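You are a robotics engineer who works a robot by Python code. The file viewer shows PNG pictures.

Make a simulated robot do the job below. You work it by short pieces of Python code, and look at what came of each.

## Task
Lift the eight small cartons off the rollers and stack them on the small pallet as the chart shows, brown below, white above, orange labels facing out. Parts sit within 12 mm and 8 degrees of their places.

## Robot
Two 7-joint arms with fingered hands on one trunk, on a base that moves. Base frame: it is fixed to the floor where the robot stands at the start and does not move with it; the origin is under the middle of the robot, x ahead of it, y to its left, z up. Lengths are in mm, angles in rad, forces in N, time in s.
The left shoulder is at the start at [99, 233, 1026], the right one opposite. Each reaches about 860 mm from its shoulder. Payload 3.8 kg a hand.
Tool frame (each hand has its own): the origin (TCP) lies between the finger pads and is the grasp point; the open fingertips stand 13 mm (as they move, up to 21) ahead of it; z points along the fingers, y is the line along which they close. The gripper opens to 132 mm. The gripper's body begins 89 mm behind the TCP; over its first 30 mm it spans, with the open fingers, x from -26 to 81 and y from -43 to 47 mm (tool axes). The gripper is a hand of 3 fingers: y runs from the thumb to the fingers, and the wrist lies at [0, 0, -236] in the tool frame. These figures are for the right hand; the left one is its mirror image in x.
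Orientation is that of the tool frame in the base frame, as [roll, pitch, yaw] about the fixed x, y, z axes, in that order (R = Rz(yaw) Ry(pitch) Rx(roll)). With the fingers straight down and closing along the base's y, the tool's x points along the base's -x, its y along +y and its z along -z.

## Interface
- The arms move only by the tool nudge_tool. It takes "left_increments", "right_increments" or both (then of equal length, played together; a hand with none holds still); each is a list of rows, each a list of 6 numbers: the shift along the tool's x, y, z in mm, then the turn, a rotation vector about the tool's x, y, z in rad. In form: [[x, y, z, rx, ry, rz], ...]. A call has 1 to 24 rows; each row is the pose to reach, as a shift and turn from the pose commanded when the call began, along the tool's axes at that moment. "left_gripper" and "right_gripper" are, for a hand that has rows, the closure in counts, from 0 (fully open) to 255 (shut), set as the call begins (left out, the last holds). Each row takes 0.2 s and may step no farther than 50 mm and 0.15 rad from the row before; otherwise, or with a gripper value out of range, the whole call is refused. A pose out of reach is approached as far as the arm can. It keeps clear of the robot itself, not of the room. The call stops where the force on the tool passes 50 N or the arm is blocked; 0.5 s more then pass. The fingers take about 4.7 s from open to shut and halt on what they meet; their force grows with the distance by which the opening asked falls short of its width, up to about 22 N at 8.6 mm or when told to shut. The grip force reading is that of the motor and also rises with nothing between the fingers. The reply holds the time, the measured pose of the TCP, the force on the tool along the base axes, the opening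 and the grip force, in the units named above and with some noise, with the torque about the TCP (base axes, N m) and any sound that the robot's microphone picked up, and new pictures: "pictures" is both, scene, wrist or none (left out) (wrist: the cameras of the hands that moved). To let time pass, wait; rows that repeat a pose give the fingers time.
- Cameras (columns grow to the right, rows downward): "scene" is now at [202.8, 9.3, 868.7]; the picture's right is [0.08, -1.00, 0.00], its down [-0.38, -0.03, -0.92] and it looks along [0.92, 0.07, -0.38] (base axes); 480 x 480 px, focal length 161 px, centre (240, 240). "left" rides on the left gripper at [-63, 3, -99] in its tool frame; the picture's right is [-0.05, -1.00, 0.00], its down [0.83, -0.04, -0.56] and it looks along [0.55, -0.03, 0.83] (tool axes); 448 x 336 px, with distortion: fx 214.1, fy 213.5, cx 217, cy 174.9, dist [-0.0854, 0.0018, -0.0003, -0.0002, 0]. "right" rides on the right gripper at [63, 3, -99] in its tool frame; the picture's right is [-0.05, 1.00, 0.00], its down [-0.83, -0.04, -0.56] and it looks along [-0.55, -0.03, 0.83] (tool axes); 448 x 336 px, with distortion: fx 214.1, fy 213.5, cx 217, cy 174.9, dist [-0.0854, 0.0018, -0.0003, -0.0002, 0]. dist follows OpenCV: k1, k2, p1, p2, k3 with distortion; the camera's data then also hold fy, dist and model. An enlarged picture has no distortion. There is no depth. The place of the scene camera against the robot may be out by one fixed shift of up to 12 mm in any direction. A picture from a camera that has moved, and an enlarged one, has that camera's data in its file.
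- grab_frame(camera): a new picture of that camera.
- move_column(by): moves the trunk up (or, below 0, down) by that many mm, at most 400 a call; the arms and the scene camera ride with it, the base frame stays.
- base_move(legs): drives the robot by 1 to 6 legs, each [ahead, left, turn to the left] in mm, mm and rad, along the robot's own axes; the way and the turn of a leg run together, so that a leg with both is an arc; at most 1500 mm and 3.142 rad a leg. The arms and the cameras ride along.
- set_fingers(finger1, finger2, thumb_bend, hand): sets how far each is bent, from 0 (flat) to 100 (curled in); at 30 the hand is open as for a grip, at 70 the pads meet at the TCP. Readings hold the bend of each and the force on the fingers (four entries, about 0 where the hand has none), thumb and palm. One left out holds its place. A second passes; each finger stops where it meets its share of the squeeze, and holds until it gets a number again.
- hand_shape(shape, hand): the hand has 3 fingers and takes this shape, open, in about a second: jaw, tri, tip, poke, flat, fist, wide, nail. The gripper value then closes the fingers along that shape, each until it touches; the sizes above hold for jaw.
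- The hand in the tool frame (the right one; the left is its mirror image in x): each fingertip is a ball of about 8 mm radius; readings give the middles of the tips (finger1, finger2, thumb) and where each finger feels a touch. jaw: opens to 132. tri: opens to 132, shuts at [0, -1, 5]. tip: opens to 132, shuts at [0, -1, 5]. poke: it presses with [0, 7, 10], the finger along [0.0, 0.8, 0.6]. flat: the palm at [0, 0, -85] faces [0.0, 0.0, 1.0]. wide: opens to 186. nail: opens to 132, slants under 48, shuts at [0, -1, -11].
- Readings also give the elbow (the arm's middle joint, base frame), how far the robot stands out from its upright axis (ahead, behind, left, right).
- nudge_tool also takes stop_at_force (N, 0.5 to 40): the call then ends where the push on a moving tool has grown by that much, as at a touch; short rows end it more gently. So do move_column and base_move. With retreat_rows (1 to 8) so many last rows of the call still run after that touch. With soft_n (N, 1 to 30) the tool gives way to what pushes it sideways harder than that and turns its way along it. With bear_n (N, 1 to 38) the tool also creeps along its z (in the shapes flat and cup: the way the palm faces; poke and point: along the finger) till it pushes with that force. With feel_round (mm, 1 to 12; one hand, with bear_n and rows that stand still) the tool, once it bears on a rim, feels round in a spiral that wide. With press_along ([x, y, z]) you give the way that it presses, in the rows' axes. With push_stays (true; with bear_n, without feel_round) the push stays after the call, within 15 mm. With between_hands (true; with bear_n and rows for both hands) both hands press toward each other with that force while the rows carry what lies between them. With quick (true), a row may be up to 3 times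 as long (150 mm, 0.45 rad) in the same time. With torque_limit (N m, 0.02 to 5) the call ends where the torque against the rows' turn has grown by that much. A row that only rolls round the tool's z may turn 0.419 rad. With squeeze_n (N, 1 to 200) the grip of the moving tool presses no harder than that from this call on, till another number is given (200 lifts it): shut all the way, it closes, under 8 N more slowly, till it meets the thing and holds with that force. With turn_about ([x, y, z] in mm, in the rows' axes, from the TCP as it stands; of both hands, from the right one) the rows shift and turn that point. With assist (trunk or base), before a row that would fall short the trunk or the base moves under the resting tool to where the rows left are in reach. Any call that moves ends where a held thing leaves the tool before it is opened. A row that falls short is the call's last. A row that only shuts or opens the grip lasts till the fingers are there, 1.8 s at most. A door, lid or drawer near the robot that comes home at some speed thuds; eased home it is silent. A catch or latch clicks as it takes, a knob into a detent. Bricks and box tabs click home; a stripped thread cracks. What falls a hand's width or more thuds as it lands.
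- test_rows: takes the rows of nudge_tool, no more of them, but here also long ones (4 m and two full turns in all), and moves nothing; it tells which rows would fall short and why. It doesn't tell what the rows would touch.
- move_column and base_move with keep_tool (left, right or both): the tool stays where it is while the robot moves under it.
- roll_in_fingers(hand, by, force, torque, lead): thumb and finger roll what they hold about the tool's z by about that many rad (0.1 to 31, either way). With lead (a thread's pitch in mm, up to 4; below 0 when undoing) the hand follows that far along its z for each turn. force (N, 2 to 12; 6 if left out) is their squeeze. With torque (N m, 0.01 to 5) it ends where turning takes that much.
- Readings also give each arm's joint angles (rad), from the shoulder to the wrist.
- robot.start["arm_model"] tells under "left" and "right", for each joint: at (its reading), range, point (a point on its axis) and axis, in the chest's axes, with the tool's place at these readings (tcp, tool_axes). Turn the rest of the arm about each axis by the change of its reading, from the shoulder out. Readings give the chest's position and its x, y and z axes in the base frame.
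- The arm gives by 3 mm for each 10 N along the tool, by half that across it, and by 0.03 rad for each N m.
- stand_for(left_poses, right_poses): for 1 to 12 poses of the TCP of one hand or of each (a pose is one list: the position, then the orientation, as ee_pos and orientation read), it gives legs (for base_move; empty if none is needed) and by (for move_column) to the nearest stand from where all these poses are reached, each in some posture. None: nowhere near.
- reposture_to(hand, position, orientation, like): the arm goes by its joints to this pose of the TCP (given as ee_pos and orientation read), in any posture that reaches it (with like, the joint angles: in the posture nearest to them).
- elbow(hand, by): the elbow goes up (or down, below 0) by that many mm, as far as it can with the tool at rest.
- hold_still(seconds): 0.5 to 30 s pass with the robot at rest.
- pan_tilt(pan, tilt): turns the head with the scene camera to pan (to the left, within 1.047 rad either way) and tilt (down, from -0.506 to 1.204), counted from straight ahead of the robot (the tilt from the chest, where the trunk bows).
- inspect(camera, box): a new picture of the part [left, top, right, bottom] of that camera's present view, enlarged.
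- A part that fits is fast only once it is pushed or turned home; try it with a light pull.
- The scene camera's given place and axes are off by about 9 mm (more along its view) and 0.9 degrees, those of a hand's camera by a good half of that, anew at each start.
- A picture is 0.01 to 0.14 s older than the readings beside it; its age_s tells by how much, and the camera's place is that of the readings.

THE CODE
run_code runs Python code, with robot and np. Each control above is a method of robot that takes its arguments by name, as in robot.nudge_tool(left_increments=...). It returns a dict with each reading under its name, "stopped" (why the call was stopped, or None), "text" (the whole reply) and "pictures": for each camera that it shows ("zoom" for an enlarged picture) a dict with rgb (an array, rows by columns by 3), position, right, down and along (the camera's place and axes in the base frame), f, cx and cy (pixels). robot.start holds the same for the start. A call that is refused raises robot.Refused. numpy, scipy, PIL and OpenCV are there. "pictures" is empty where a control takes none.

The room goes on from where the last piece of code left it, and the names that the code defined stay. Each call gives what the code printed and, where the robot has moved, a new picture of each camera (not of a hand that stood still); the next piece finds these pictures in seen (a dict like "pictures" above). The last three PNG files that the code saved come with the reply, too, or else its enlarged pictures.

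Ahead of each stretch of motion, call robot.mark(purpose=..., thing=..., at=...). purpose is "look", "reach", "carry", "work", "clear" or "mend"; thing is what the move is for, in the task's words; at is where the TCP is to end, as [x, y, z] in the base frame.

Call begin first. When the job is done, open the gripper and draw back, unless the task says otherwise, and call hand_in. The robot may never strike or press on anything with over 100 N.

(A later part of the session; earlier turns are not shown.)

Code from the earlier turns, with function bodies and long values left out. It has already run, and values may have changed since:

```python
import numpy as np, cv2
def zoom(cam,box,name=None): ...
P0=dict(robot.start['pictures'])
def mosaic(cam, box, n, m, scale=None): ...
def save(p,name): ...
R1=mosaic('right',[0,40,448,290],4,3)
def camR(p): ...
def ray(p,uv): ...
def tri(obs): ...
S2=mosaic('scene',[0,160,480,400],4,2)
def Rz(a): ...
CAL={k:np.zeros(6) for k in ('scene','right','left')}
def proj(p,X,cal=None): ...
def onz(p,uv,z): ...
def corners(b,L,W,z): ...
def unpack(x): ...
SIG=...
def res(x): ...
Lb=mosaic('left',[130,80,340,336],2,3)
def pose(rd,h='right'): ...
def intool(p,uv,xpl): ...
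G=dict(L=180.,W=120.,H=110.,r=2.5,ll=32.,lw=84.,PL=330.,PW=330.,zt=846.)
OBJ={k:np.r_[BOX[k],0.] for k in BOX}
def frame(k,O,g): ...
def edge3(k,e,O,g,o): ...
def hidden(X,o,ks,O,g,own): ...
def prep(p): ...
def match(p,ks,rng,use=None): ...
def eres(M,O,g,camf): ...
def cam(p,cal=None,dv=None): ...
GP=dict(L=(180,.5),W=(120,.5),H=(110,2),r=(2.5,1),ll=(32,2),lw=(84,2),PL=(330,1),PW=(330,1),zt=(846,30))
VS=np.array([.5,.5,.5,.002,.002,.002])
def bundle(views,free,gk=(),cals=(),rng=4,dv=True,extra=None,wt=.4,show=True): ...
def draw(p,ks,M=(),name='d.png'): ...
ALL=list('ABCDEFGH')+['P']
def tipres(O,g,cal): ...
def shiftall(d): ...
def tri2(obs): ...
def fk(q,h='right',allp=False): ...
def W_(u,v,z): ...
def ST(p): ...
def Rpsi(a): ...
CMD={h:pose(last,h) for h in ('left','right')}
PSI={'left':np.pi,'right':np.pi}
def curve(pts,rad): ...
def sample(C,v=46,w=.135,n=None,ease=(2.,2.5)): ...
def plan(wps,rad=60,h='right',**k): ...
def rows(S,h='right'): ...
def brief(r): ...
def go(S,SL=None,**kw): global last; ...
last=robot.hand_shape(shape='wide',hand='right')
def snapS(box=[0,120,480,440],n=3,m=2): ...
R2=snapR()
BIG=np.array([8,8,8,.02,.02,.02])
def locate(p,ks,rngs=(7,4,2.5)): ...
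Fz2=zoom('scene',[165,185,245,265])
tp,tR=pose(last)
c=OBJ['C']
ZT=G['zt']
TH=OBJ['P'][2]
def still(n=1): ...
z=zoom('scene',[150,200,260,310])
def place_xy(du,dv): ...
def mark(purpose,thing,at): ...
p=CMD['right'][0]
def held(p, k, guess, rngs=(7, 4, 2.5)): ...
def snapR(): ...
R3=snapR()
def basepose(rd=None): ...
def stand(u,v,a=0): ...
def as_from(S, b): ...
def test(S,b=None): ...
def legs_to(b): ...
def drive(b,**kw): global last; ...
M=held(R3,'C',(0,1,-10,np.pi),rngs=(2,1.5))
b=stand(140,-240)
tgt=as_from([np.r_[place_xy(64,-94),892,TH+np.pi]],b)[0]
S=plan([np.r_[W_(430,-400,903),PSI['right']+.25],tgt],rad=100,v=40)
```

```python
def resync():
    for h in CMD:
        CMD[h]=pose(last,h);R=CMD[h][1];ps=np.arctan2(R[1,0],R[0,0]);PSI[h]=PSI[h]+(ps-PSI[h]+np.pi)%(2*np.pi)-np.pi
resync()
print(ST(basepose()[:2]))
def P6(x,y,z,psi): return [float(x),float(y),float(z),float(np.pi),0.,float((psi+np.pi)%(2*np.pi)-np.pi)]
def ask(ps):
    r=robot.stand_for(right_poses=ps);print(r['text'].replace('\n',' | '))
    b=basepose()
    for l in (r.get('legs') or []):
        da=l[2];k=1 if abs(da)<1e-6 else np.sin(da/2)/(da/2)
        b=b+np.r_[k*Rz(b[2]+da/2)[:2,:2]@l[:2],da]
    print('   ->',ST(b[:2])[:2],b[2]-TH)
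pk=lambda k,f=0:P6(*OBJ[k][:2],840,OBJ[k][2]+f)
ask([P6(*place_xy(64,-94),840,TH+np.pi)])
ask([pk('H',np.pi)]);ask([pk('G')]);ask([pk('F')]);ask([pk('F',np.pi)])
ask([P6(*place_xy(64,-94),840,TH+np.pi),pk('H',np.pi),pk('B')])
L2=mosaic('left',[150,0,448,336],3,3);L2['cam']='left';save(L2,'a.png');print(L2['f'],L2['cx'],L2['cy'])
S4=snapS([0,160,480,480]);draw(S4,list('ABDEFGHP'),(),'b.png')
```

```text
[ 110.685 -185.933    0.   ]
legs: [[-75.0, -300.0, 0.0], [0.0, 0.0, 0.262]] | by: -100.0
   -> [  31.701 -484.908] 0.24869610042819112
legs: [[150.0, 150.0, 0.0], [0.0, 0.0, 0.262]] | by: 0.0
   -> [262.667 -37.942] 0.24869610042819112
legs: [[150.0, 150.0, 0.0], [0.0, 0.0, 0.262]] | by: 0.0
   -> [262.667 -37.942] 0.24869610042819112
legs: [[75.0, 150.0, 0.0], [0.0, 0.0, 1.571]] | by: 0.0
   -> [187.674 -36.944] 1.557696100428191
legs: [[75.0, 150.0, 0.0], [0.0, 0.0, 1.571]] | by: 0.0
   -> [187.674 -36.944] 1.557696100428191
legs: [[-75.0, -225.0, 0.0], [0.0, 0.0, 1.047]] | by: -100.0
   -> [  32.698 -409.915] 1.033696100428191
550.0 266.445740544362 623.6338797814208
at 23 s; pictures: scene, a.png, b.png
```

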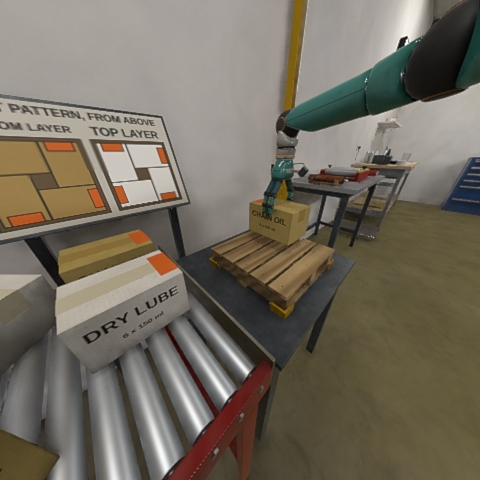

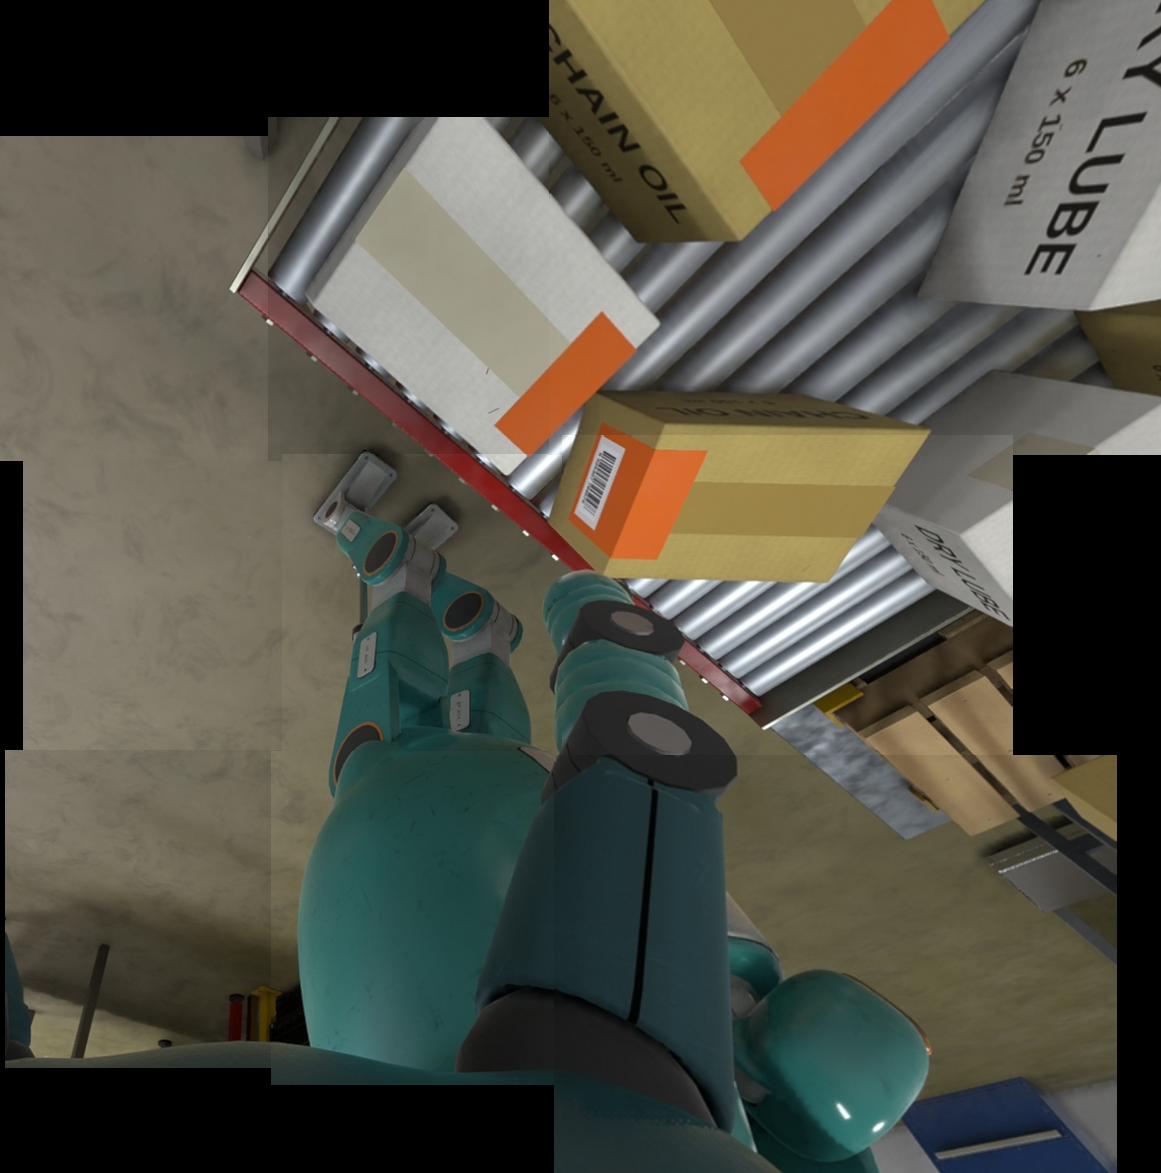

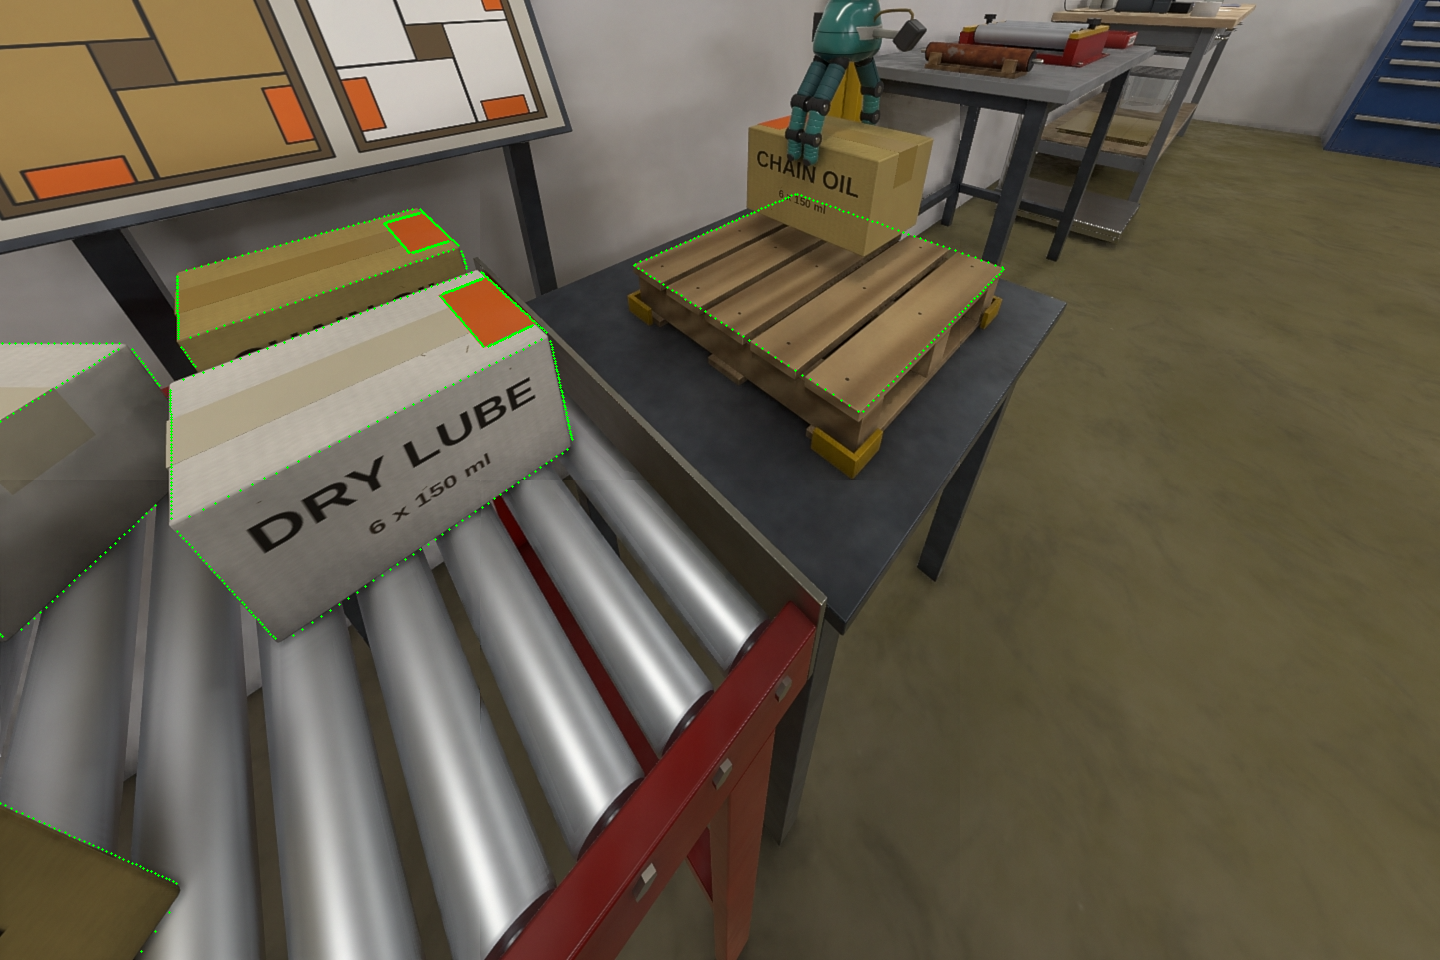

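```python
print('right front leg foot',ST(onz(R1,(850,171),0)),ST(onz(R1,(872,171),0)))
print('left front leg foot',ST(onz(R1,(1297,100),0)),ST(onz(R1,(1294,116),0)))
print('table leg',ST(onz(S2,(1035,877),0)),ST(onz(S4,(783,843),0)),ST(onz(R1,(793,199),0)),ST(onz(S4,(936,581),0)))
def onu(p,uv,u):
    o,R=cam(p);d=R@np.array([(uv[0]-p['cx'])/p['f'],(uv[1]-p['cy'])/p['f'],1]);o=ST(o);d=ST(d);return o+d*(u-o[0])/d[0]
for uv in [(1000,700),(1028,700),(990,950),(1008,950)]: print(onu(S2,uv,356))
for uv in [(722,850),(764,850),(730,950),(750,945)]: print(onu(S4,uv,356))
def inrobot(p,b):
    q=dict(p);R=Rz(-b[2]);q['position']=R@(p['position']-np.r_[b[:2],0]);cam(p);q['R']=R@p['R'];return q
L2r=inrobot(L2,basepose())
print('knee L cap',tri2([(Lb,(301,272)),(L2r,(383,553))]))
print('knee R inner cap',tri2([(Lb,(461,278)),(L2r,(463,612))]))
print('toe',onz(L2r,(368,450),20),onz(L2r,(398,472),20),'heel',onz(L2r,(313,518),20))
z=zoom('scene',[160,320,320,480]);save(cv2.resize(z['rgb'],None,fx=2,fy=2),'a.png')
save(cv2.resize(P0['scene']['rgb'],None,fx=2,fy=2),'b.png')
```

```text
right front leg foot [ 348.987 -363.245    0.   ] [ 353.638 -330.516    0.   ]
left front leg foot [351.761 287.317   0.   ] [371.101 286.175   0.   ]
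table leg [ 374.512 -457.551    0.   ] [ 371.486 -459.959    0.   ] [ 373.512 -456.005    0.   ] [ 373.581 -939.076    0.   ]
[ 356.    -336.831  564.271]
[ 356.    -376.903  514.69 ]
[ 356.    -338.735   90.243]
[ 356.    -376.125    0.381]
[ 356.    -327.098  558.056]
[ 356.    -381.927  339.678]
[ 356.    -339.162  102.964]
[ 356.    -382.11  -153.693]
knee L cap (array([ 52.834, 147.215, 435.643]), array([3.256, 3.256]))
knee R inner cap (array([ 50.07 , -48.584, 425.719]), array([2.109, 2.109]))
toe [100.718 147.284  20.   ] [105.035  60.073  20.   ] heel [-95.616 141.484  20.   ]
at 23 s; pictures: a.png, b.png
```

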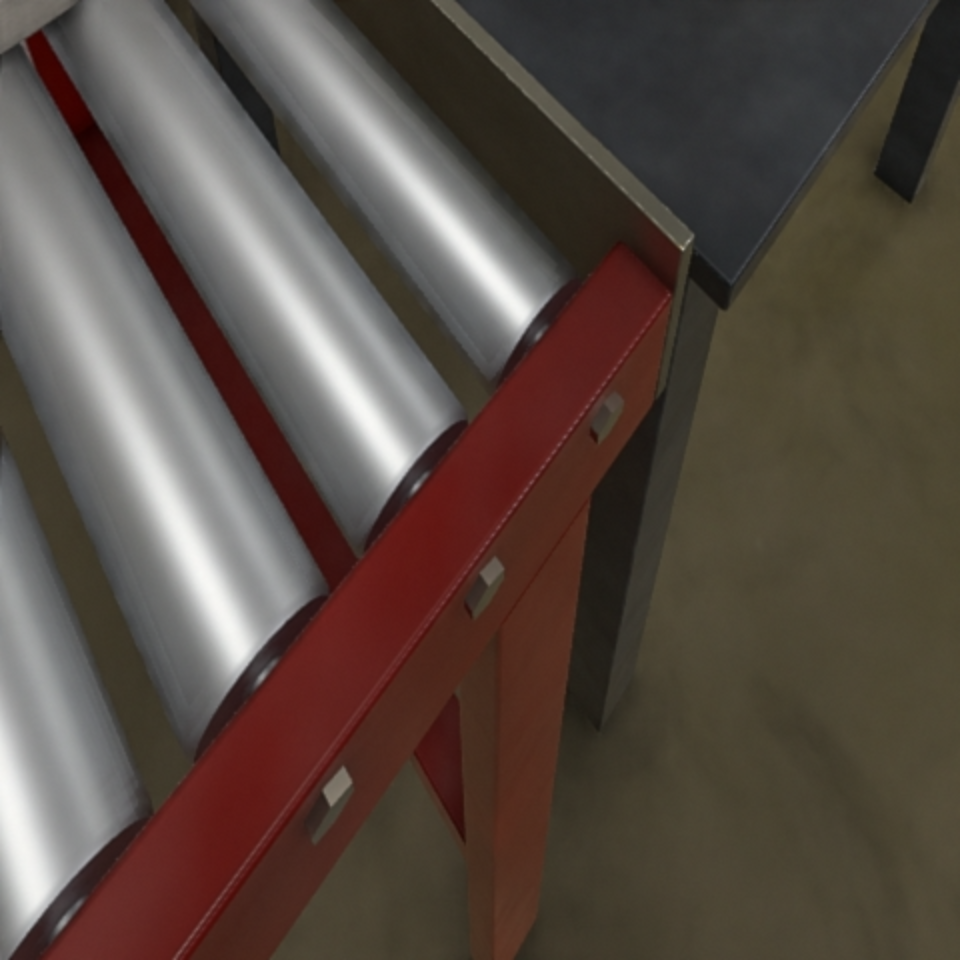

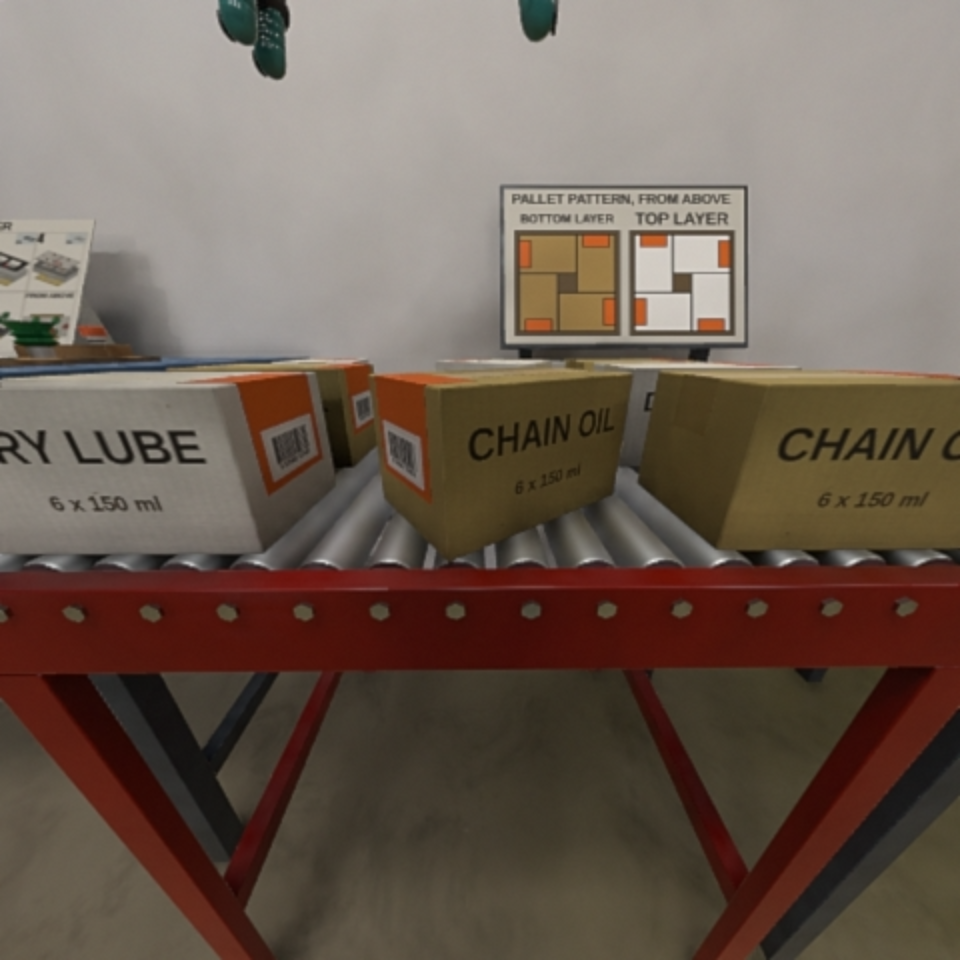

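```python
def ony(p,uv,y):
    o,R=cam(p);d=R@np.array([(uv[0]-p['cx'])/p['f'],(uv[1]-p['cy'])/p['f'],1]);return o+d*(y-o[1])/d[1]
print('hip cap',ony(L2r,(358,762),160),'thigh front',ony(L2r,(397,700),150),ony(L2r,(395,605),140),'belly',ony(L2r,(545,750),40),ony(L2r,(750,930),40))
def pl(du,dv,z,psi): return np.r_[place_xy(du,dv),z,TH+psi]
def pc(k,z,f=0): return np.r_[OBJ[k][:2],z,OBJ[k][2]+f]
pi=np.pi
seq1=[pl(64,-94,892,pi),pl(64,-94,838,pi),pl(64,-94,900,pi),pc('B',900),pc('B',840),pc('B',980),pl(94,64,980,pi/2),pl(94,64,838,pi/2),pl(94,64,900,pi/2),pc('H',900,pi),pc('H',840,pi),pc('H',980,pi),pl(-64,94,980,0),pl(-64,94,838,0)]
for s_ in [(70,-250,.6),(70,-250,.7),(70,-250,.85)]: print(s_,test(seq1,stand(*s_)))
seq2=[pl(-64,94,900,0),pc('D',900,pi),pc('D',840,pi),pc('D',980,pi),pl(-122,-64,980,pi/2),pl(-122,-64,838,pi/2),pl(-122,-64,880,pi/2),pl(-280,-64,880,pi/2),pl(-280,-64,790,pi/2),pl(-230,-64,790,pi/2)]
for s_ in [(155,-56,.5),(140,-60,.6),(170,-40,.3)]: print(s_,test(seq2,stand(*s_)))
for f in (0,pi):
  for s_ in [(150,0,1.),(150,40,.9),(150,-15,1.1)]: print('F',f,s_,test([pc('F',900,f),pc('F',840,f),pc('F',990,f),pl(64,94,990,f),pl(64,94,945,f)],stand(*s_)))
```

```text
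hip cap [-61.606 160.    804.336] thigh front [  5.006 150.    751.047] [ 36.953 140.    572.02 ] belly [ 91.836  40.    830.593] [ 156.745   40.    1041.211]
(70, -250, 0.6) right hand would fall short: row 13, 14 (row 13: joint 7 at its end (1 is at the shoulder); short by 91.0 mm and 0.96 rad; another posture of the arm reaches the last pose; with assist the robot looks for a place from which the rows are in reach)
(70, -250, 0.7) right hand would fall short: row 13, 14 (row 13: joint 7 at its end (1 is at the shoulder); short by 86.0 mm and 0.908 rad; another posture of the arm reaches the last pose; with assist the robot looks for a place from which the rows are in reach)
(70, -250, 0.85) right hand would fall short: row 13, 14 (row 13: joint 7 at its end (1 is at the shoulder); short by 90.0 mm and 0.942 rad; another posture of the arm reaches the last pose; with assist the robot looks for a place from which the rows are in reach)
(155, -56, 0.5) right hand would fall short: row 1, 2, 3, 4, 5 (row 1: joint 7 at its end (1 is at the shoulder); short by 226.0 mm and 1.274 rad; another posture of the arm reaches the last pose; with assist the robot looks for a place from which the rows are in reach)
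(140, -60, 0.6) right hand would fall short: row 1, 2 (row 1: joint 7 at its end (1 is at the shoulder); short by 245.0 mm and 1.204 rad; another posture of the arm reaches the last pose; with assist the robot looks for a place from which the rows are in reach)
(170, -40, 0.3) right hand would fall short: row 1, 2 (row 1: joint 7 at its end (1 is at the shoulder); short by 185.0 mm and 1.484 rad; another posture of the arm reaches the last pose; with assist the robot looks for a place from which the rows are in reach)
F 0 (150, 0, 1.0) right hand would fall short: row 1, 2, 3, 4, 5 (row 1: joint 7 at its end (1 is at the shoulder); short by 55.0 mm and 0.82 rad; another posture of the arm reaches the last pose; with assist the robot looks for a place from which the rows are in reach)
F 0 (150, 40, 0.9) right hand would fall short: row 1, 2, 3, 4, 5 (row 1: joint 7 at its end (1 is at the shoulder); short by 68.0 mm and 0.873 rad; another posture of the arm reaches the last pose; with assist the robot looks for a place from which the rows are in reach)
F 0 (150, -15, 1.1) right hand would fall short: row 1, 2, 3, 4, 5 (row 1: joint 7 at its end (1 is at the shoulder); short by 33.0 mm and 0.75 rad; another posture of the arm reaches the last pose; with assist the robot looks for a place from which the rows are in reach)
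F 3.141592653589793 (150, 0, 1.0) every row is in reach
F 3.141592653589793 (150, 40, 0.9) every row is in reach
F 3.141592653589793 (150, -15, 1.1) every row is in reach
at 23 s; pictures: scene
```

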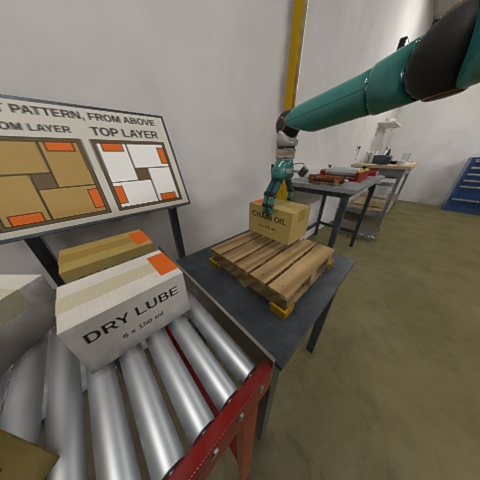

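```python
def test(S,b=None):
    if b is not None: S=as_from(S,b)
    S=np.array(S,float);rr=rows(S)
    for r_,s in zip(rr,S): r_[3:]=[0.,0.,float(PSI['right']-s[3])]
    t=robot.test_rows(right_increments=rr)['text']
    return '\n'.join(l for l in t.split('\n') if 'fingertips' not in l)
print(PSI)
for s_ in [(70,-250,.6),(70,-250,.7),(70,-250,.85)]: print(s_,test(seq1,stand(*s_)))
for s_ in [(155,-56,.5),(140,-60,.6),(170,-40,.3)]: print(s_,test(seq2,stand(*s_)))
for f in (0,):
  for s_ in [(150,0,1.),(150,40,.9),(150,-15,1.1)]: print('F',f,s_,test([pc('F',900,f),pc('F',840,f),pc('F',990,f),pl(64,94,990,f),pl(64,94,945,f)],stand(*s_)))
seq3=[pc('E',900,pi),pc('E',840,pi),pc('E',1090,pi),pl(94,-64,1090,pi/2),pl(94,-64,945,pi/2)]
for s_ in [(70,-250,.6),(70,-250,.7),(150,-110,.5),(120,-150,.5)]: print(s_,test(seq3,stand(*s_)))
```

```text
{'left': np.float64(3.814185307179587), 'right': np.float64(3.214185307179587)}
(70, -250, 0.6) every row is in reach
(70, -250, 0.7) every row is in reach
(70, -250, 0.85) every row is in reach
(155, -56, 0.5) every row is in reach
(140, -60, 0.6) every row is in reach
(170, -40, 0.3) every row is in reach
F 0 (150, 0, 1.0) every row is in reach
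F 0 (150, 40, 0.9) every row is in reach
F 0 (150, -15, 1.1) every row is in reach
(70, -250, 0.6) every row is in reach
(70, -250, 0.7) every row is in reach
(150, -110, 0.5) right hand would fall short: row 4 (row 4: the arm is stretched; short by 6.0 mm and 0.0 rad; another posture of the arm reaches the last pose; with assist the robot looks for a place from which the rows are in reach)
(120, -150, 0.5) every row is in reach
at 23 s; pictures: scene
```

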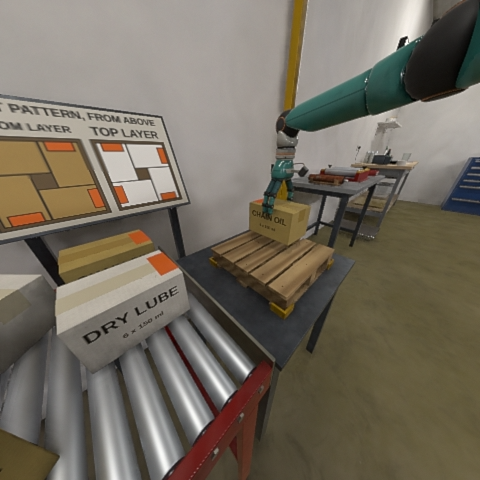

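```python
def drive(b,keep=False):
    global last
    b0=basepose();L=legs_to(b)
    last=robot.base_move(legs=L,**(dict(keep_tool='right') if keep else {}));b1=basepose()
    R=Rz(b1[2]-b0[2])
    for h in CMD:
        if keep and h=='right': continue
        CMD[h]=(R@(CMD[h][0]-np.r_[b0[:2],0])+np.r_[b1[:2],0],R@CMD[h][1]);PSI[h]+=b1[2]-b0[2]
    if last['stopped']: resync()
    print('legs',L,'aim',b,'now',ST(b1[:2])[:2],b1[2]-TH,'cmd',CMD['right'][0],PSI['right']);brief(last)
drive(stand(78,-228,.6),keep=True)
last=robot.pan_tilt(pan=-1.04,tilt=0.55);brief(last)
S5=snapS([0,120,480,440]);draw(S5,list('ABDEFGHP'),(),'b.png')
```

```text
legs [[-44.141569020523264, -31.30737415810807, 0.6133038995718089]] aim [  97.363 -220.428    0.686] now [  76.436 -225.628] 0.5966961004281912 cmd [ 669.5 -702.1  891.8] 3.214185307179587
t 28.8 stopped None | pos [667.0, -704.9, 890.4] ori [-3.139, -0.005, -3.066] F [0.3, 0.1, -11.6] T [-0.02, 0.03, -0.04] open 116.3 grip 21.8 [10.2, 10.3, 0.1, 0.0, 20.4, 0.1] q [0.417, 2.087, -1.417, 1.396, 2.555, -0.819, -1.899] base [95.6, -218.2, 0.683] chest [80.8, -230.9, 1181.8] {'right_touch': [[11.3, 60.9, 3.1], [-12.3, 61.3, 3.6], [0.2, -58.2, 1.3]], 'stops so far': 1}
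t 29.8 stopped None | pos [667.3, -704.7, 890.4] ori [-3.139, -0.005, -3.066] F [-0.2, -0.7, -11.8] T [-0.03, -0.04, -0.01] open 116.2 grip 22.1 [10.1, 10.3, 0.0, 0.1, 20.5, 0.0] q [0.417, 2.087, -1.417, 1.396, 2.555, -0.819, -1.899] base [95.6, -218.2, 0.683] chest [81.1, -230.8, 1181.8] {'right_touch': [[10.7, 59.7, 2.6], [-11.8, 61.3, 3.0], [0.0, -57.7, 1.4]], 'stops so far': 1, 'cut short': 'leg 1'}
at 30 s; pictures: scene, right, left, b.png
```

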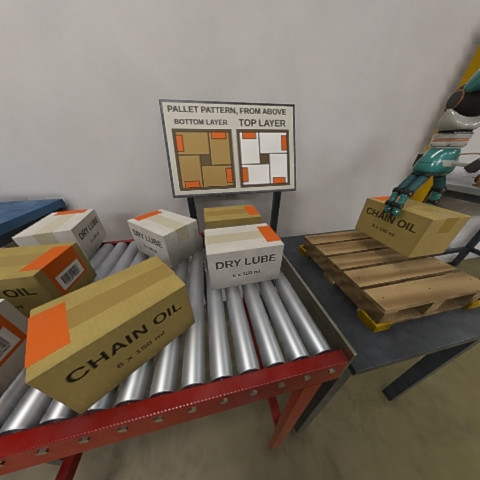

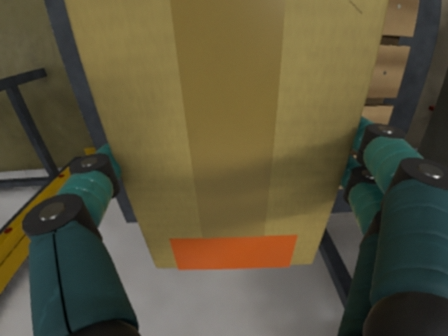

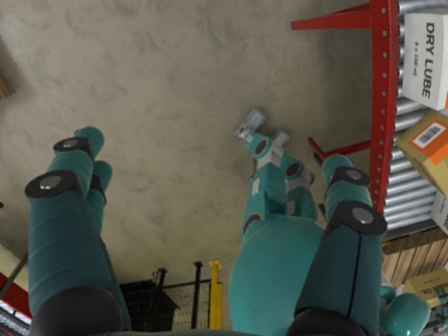

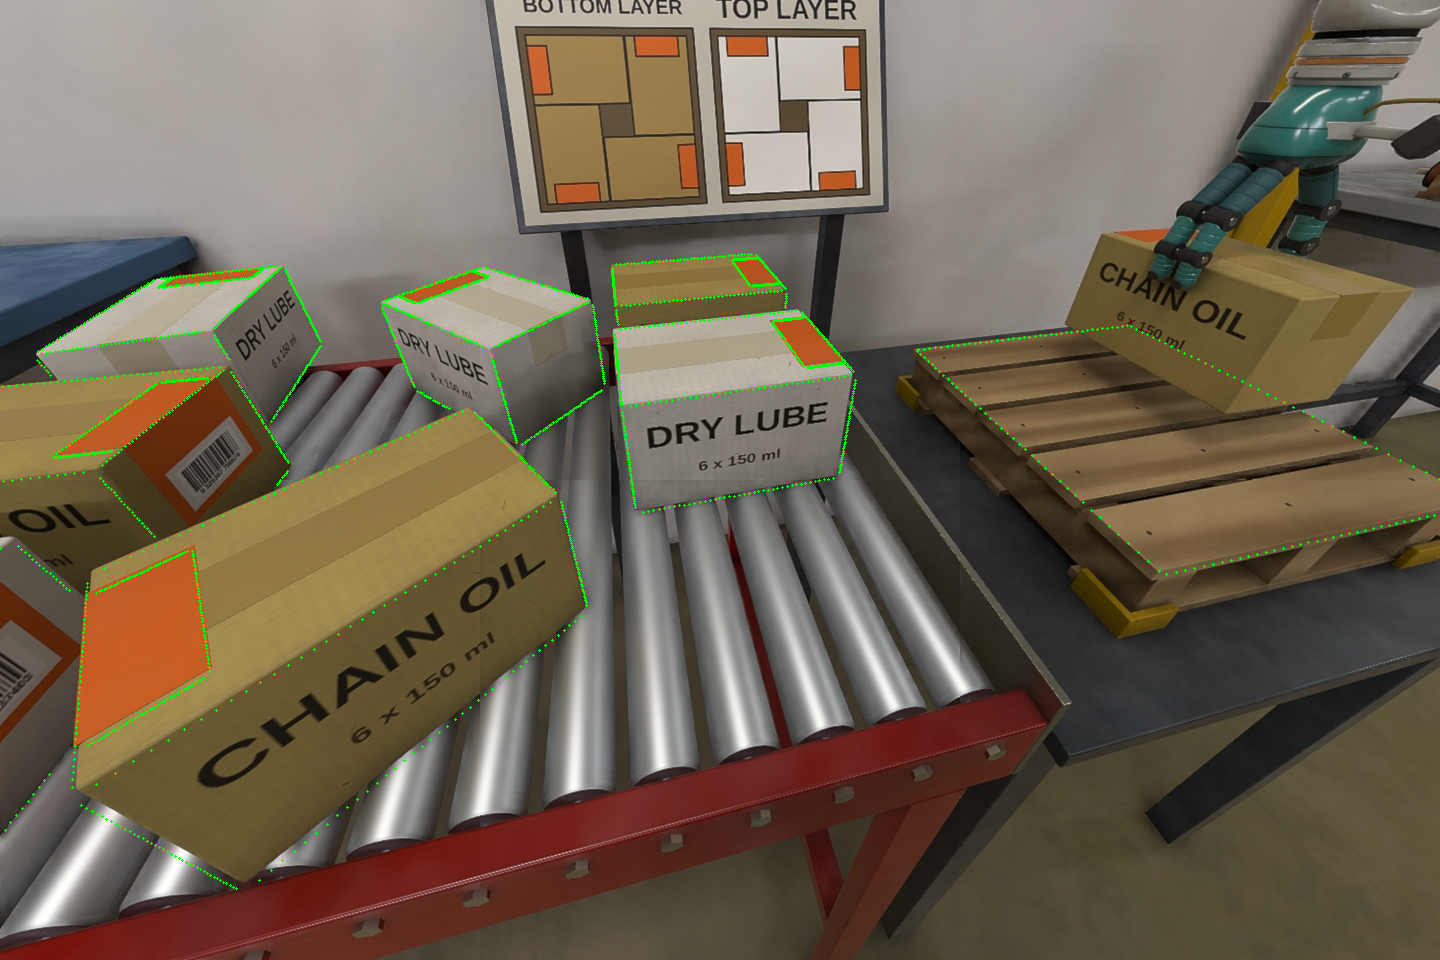

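```python
print(last['text'][-400:])
def inpal(X): return Rz(-OBJ['P'][2])@(np.array(X)-frame('P',OBJ,G)[0])
def wrap(a): return (a+np.pi)%(2*np.pi)-np.pi
def report(k):
    c,R=frame(k,OBJ,G);b=c-R[:,2]*G['H']
    print(k,'in pallet: top',inpal(c).round(1),'bottom',inpal(b).round(1),'yaw',np.degrees(wrap(OBJ[k][2]-OBJ['P'][2])).round(2),'tilt',np.degrees(OBJ[k][4:]).round(2))
def lookheld(k,flip,box=[120,120,480,400],guess=(0,1.5,-9.5)):
    p=snapS(box,3,2);tp,tR=pose(last);X=tp+tR@np.array(guess,float)
    OBJ[k]=np.r_[X[0],X[1],np.arctan2(tR[1,0],tR[0,0])+flip,X[2]-G['zt'],0,0]
    p['vs']=BIG
    for rng in (5,3,2): M,s=bundle([(p,ALL)],{k:[0,1,2,3,4,5]},rng=rng,show=rng==2)
    c,R=frame(k,OBJ,G)
    print('dv world',p['R']@p['dv'][:3],p['R']@p['dv'][3:],'| top centre in tool',tR.T@(c-tp),'yaw off',wrap(OBJ[k][2]-np.arctan2(tR[1,0],tR[0,0])-flip));report(k)
    draw(p,ALL,M,'b.png');return p
S6=lookheld('C',pi)
keep=OBJ['C'].copy();R4=snapR();M=held(R4,'C',(0,1.5,-9.5,pi),rngs=(2,1.5));report('C');OBJ['C']=keep
```

```text
.087, -1.417, 1.396, 2.555, -0.819, -1.899]
right_elbow: [443.4, -628.6, 1315.7]
trunk travel left (down, up): [-482.0, 0.0]
robot x, y, heading: [95.6, -218.2, 0.683]
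stands out: [295.0, 280.0, 595.0, 806.0]
chest position: [81.1, -230.8, 1181.8]
chest axes: [[0.77, 0.6264, -0.121], [-0.631, 0.7758, 0.0009], [0.0945, 0.0757, 0.9926]]
head pan, tilt: [-0.798, 0.55]
stops so far: 1
cut short: leg 1
n 740 median 0.23 >2: 0.02
dv world [-3.115 -2.305  0.39 ] [ 0.002 -0.     0.   ] | top centre in tool [  4.456  -0.659 -10.524] yaw off 0.003488877290964698
C in pallet: top [ 16.8 -46.  159.1] bottom [ 16.3 -45.2  49.1] yaw -0.41 tilt [0.41 0.27]
Traceback (most recent call last):
  File "code15", line 11, in held
    for rng in rngs: M,s=bundle([(p,[k])],{k:[0,1,2,3,4,5]},rng=rng,dv=False,show=rng==rngs[-1])
                         ~~~~~~^^^^^^^^^^^^^^^^^^^^^^^^^^^^^^^^^^^^^^^^^^^^^^^^^^^^^^^^^^^^^^^^^
  File "code9", line 121, in bundle
    s=least_squares(f,x0,x_scale='jac',max_nfev=12)
  File "code9", line 118, in f
    e=eres(M,O,g,lambda p:cam(p,cal,D.get(id(p))))
  File "code9", line 96, in eres
    return np.concatenate(r)
           ~~~~~~~~~~~~~~^^^
ValueError: need at least one array to concatenate
at 30 s; pictures: b.png
```

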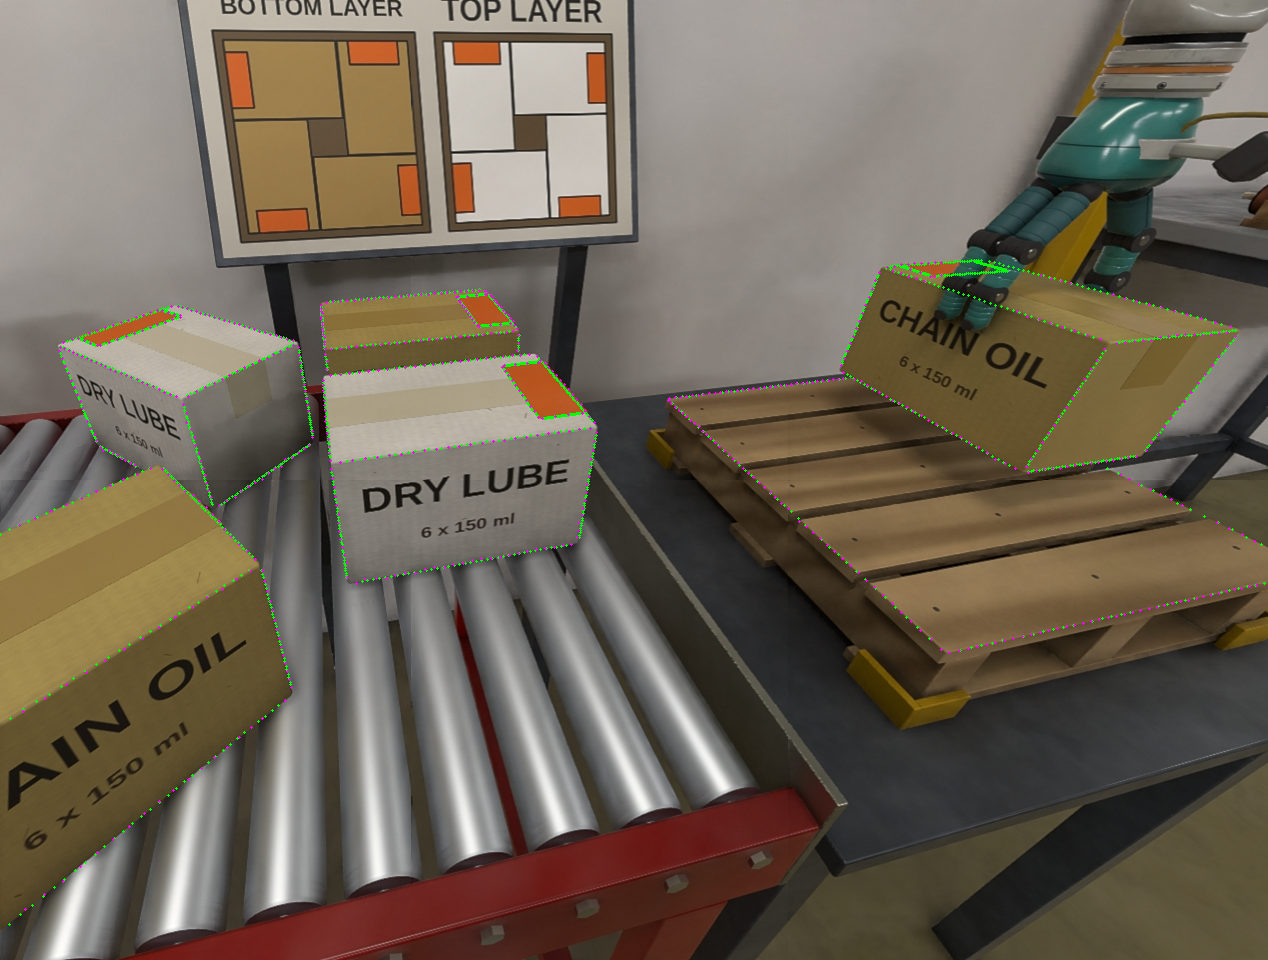

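```python
print(OBJ['C'],R4['position'],R4['f'],R4['bad'].mean(),pose(last)[0])
draw(R4,['C','P'],(),'a.png')
OBJ['C']=keep
```

```text
[ 685.942 -931.878    0.089   43.287    0.018   -0.029] [ 602.6 -703.5  991. ] 517.1 0.288826249289123 [ 667.3 -704.7  890.4]
at 30 s; pictures: a.png
```

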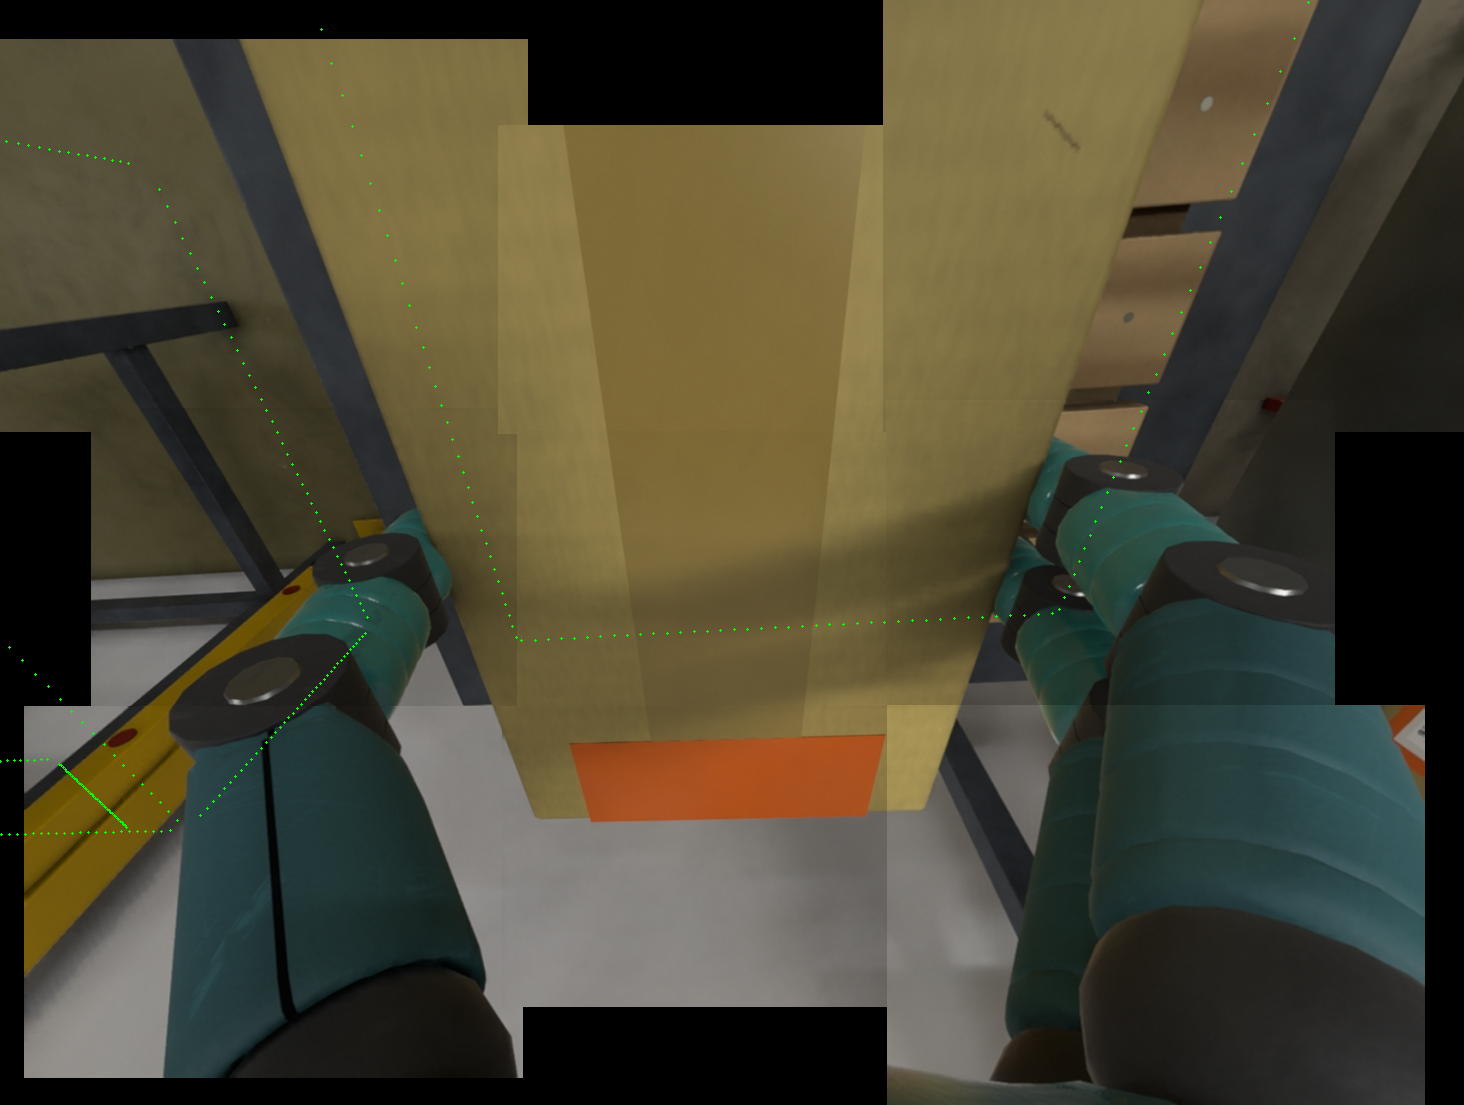

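```python
def bundle(views,free,gk=(),cals=(),rng=4,dv=True,extra=None,wt=.4,show=True,its=6):
    M=[m for p,ks in views for m in match(p,ks,rng)]
    ps=[p for p,_ in views] if dv else []
    x0=np.concatenate([OBJ[k][ix] for k,ix in free.items()]+[[G[k] for k in gk]]+[CAL[c] for c in cals]+[p.get('dv',np.zeros(6)) for p in ps])
    so=np.concatenate([np.array([8,8,.06,8,.04,.04])[ix] for k,ix in free.items()]+[[]]);no=len(so)
    def un(x):
        O={k:v.copy() for k,v in OBJ.items()};g=dict(G);cal=dict(CAL);i=0
        for k,ix in free.items(): O[k][ix]=x[i:i+len(ix)];i+=len(ix)
        for k in gk: g[k]=x[i];i+=1
        for c in cals: cal[c]=x[i:i+6];i+=6
        D={id(p):x[i+6*j:i+6*j+6] for j,p in enumerate(ps)}
        return O,g,cal,D
    def f(x):
        O,g,cal,D=un(x)
        e=eres(M,O,g,lambda p:cam(p,cal,D.get(id(p))))
        return np.concatenate([e,(x[:no]-x0[:no])/so,[(g[k]-GP[k][0])/GP[k][1] for k in gk]]+[cal[c]/SIG[c] for c in cals]+[D[id(p)]/p.get('vs',VS) for p in ps]+([extra(O,g,cal)] if extra else [])),len(e)
    x=x0.copy()
    for it in range(3):
        r,n=f(x);J=np.stack([(f(x+1e-5*np.eye(len(x))[i])[0]-r)/1e-5 for i in range(len(x))],1);d=np.zeros(len(x))
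        for j in range(12):
            sc=max(1.,rng*1.5*.8**j) if it==0 else 1.
            w=np.ones(len(r));w[:n]=wt**2/(1+((r+J@d)[:n]/sc)**2)
            A=J.T@(J*w[:,None]);d=-np.linalg.solve(A,J.T@(w*r))
        x=x+d
    O,g,cal,D=un(x);OBJ.update(O);G.update(g);CAL.update(cal)
    for p in ps: p['dv']=D[id(p)]
    e=eres(M,OBJ,G,cam)
    if show: print('n',len(e),'median',np.median(abs(e)).round(2),'>2:',np.mean(abs(e)>2).round(2))
    return M,np.sqrt(np.diag(np.linalg.inv(A)))
M=held(R4,'C',(0,1.5,-9.5,pi),rngs=(2,1.5));report('C');OBJ['C']=keep
def toplace(k,du,dv,yaw,zb):
    # commanded pose that brings the measured carton's bottom centre to (du,dv,zb) in the pallet frame
    c,R=frame(k,OBJ,G);b=inpal(c-R[:,2]*G['H'])
    d=Rz(OBJ['P'][2])@(np.array([du,dv,zb])-b)
    return np.r_[CMD['right'][0]+d,PSI['right']+wrap(OBJ['P'][2]+yaw-OBJ[k][2])]
resync()
A_,B_=63.5,93.5
t_=toplace('C',A_,-B_,0,10);print(t_)
go(plan([t_+[0,0,22,0],t_],rad=[(60,20)],v=25,ease=(1.5,2)))
S7=lookheld('C',pi,guess=(3,0,-10))
```

```text
n 35 median 0.4 >2: 0.11
held C top centre in tool [ 1.978  4.038 -9.919] obj [ 665.07  -700.794    0.062   47.648   -0.002   -0.027] yaw off -0.01346148398367708
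C in pallet: top [ 19.3 -41.3 158.5] bottom [ 22.3 -41.6  48.5] yaw -1.38 tilt [-0.09 -1.57]
[ 718.514 -748.732  851.315    3.224]
t 31.9 stopped None | pos [718.3, -747.3, 853.1] ori [-3.139, 0.004, -3.057] F [0.0, 1.2, -10.3] T [0.03, -0.01, -0.01] open 116.2 grip 22.0 [9.8, 10.5, 0.0, 0.0, 20.7, 0.1] q [0.424, 1.803, -1.414, 0.899, 2.615, -0.991, -2.068] base [95.6, -218.2, 0.683] chest [81.1, -230.8, 1181.8] {'right_touch': [[10.9, 59.1, 3.4], [-11.9, 61.5, 3.1], [0.4, -58.1, 1.5]], "right joints allow a turn about the tool's z of": [5.061, -0.873], 'stops so far': 1}
n 734 median 0.22 >2: 0.02
dv world [-3.157 -2.328  0.37 ] [ 0.002 -0.     0.   ] | top centre in tool [ 4.269 -2.261 -8.82 ] yaw off 0.004721166939376076
C in pallet: top [ 64.  -94.5 120. ] bottom [ 64.4 -93.6  10. ] yaw 0.17 tilt [ 0.47 -0.17]
at 32 s; pictures: scene, right, b.png
```

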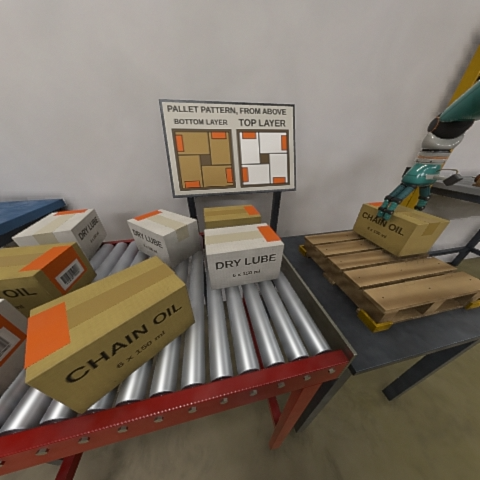

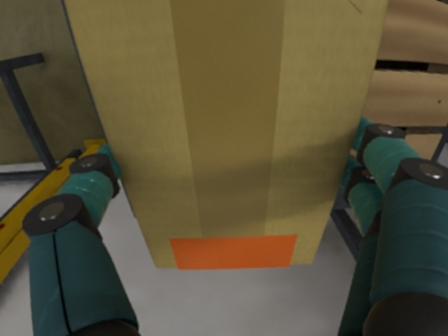

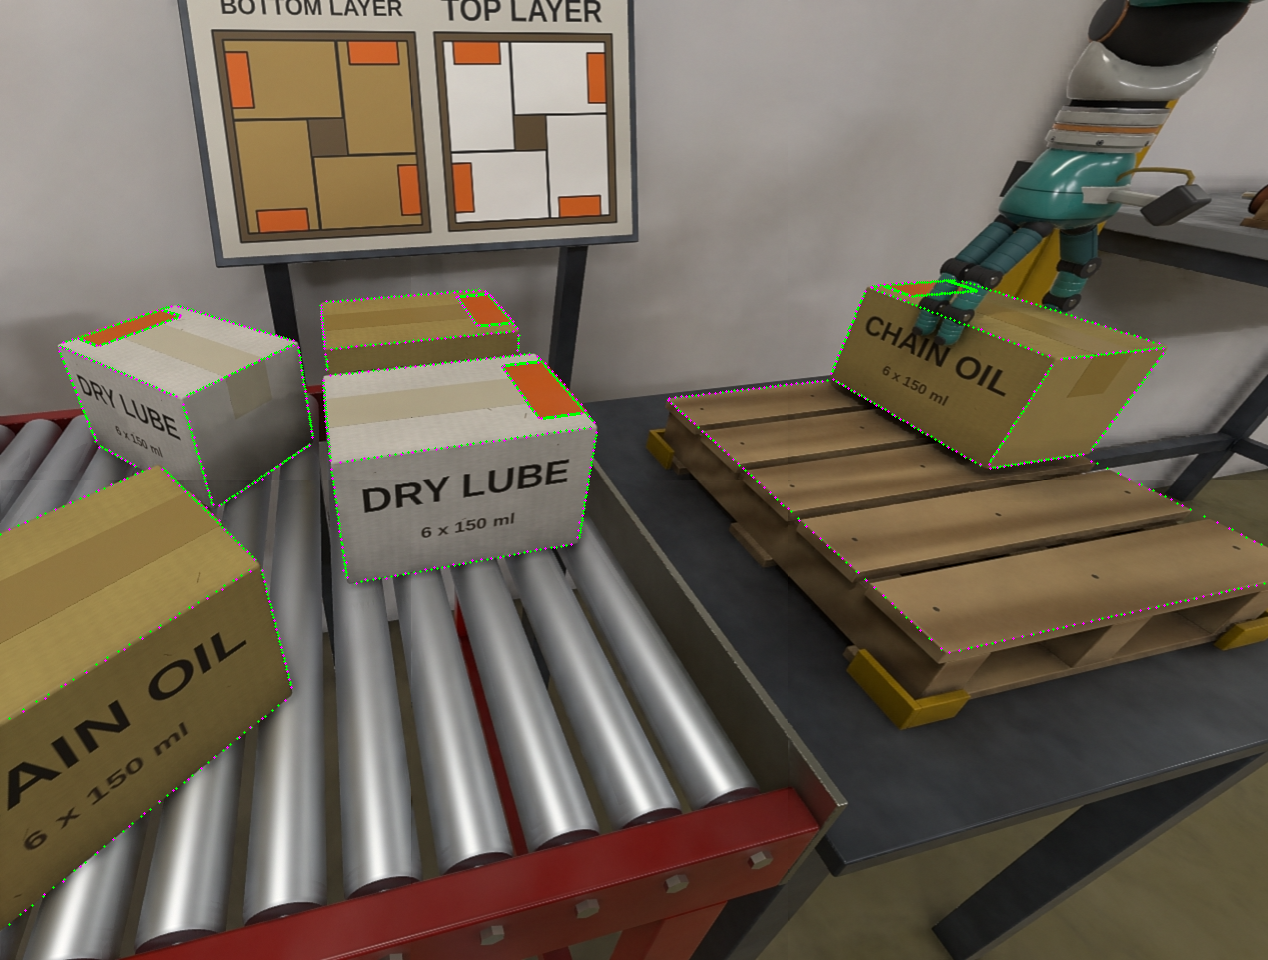

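```python
def setdown(k,du,dv,yaw,zb,over=3.5):
    t_=toplace(k,du,dv,yaw,zb-over);p=np.r_[CMD['right'][0],PSI['right']]
    fr=np.array([.3,.6,.82,1.]);S=p+np.outer(fr,t_-p);S[:,[0,1,3]]=(p+np.outer([.6,1,1,1],t_-p))[:,[0,1,3]]
    go(S,stop_at_force=14)
setdown('C',A_,-B_,0,0)
if last['right_force'][2]>-5:
    mark('clear','brown carton',CMD['right'][0]+[0,0,60])
    go(still(1),right_gripper=55)
```

```text
t 33.1 stopped None | pos [716.3, -748.0, 842.1] ori [-3.135, 0.003, -3.058] F [-1.3, 0.6, -4.2] T [-0.1, 0.01, 0.0] open 116.2 grip 21.9 [10.0, 10.6, 0.0, 0.0, 20.1, 0.0] q [0.412, 1.782, -1.414, 0.894, 2.616, -0.97, -2.068] base [95.6, -218.2, 0.683] chest [79.4, -230.0, 1183.6] {'right_touch': [[11.2, 61.0, 3.2], [-12.4, 60.6, 2.8], [0.2, -58.1, 1.4]], "right joints allow a turn about the tool's z of": [5.061, -0.873], 'stops so far': 1}
t 36.2 stopped None | pos [716.2, -747.7, 841.6] ori [-3.135, 0.003, -3.058] F [0.0, 0.0, -0.1] T [0.0, -0.02, -0.01] open 140.9 grip 0.2 [0.0, 0.1, 0.1, 0.1, 0.1, 0.0] q [0.41, 1.78, -1.41, 0.894, 2.615, -0.969, -2.068] base [95.6, -218.2, 0.683] chest [79.3, -229.9, 1183.6] {'left_mean force': [-0.17, 0.02, -0.1], 'right_mean force': [-0.05, -0.14, -1.45], "right joints allow a turn about the tool's z of": [5.061, -0.873], 'stops so far': 1}
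at 36 s; pictures: scene, right
```

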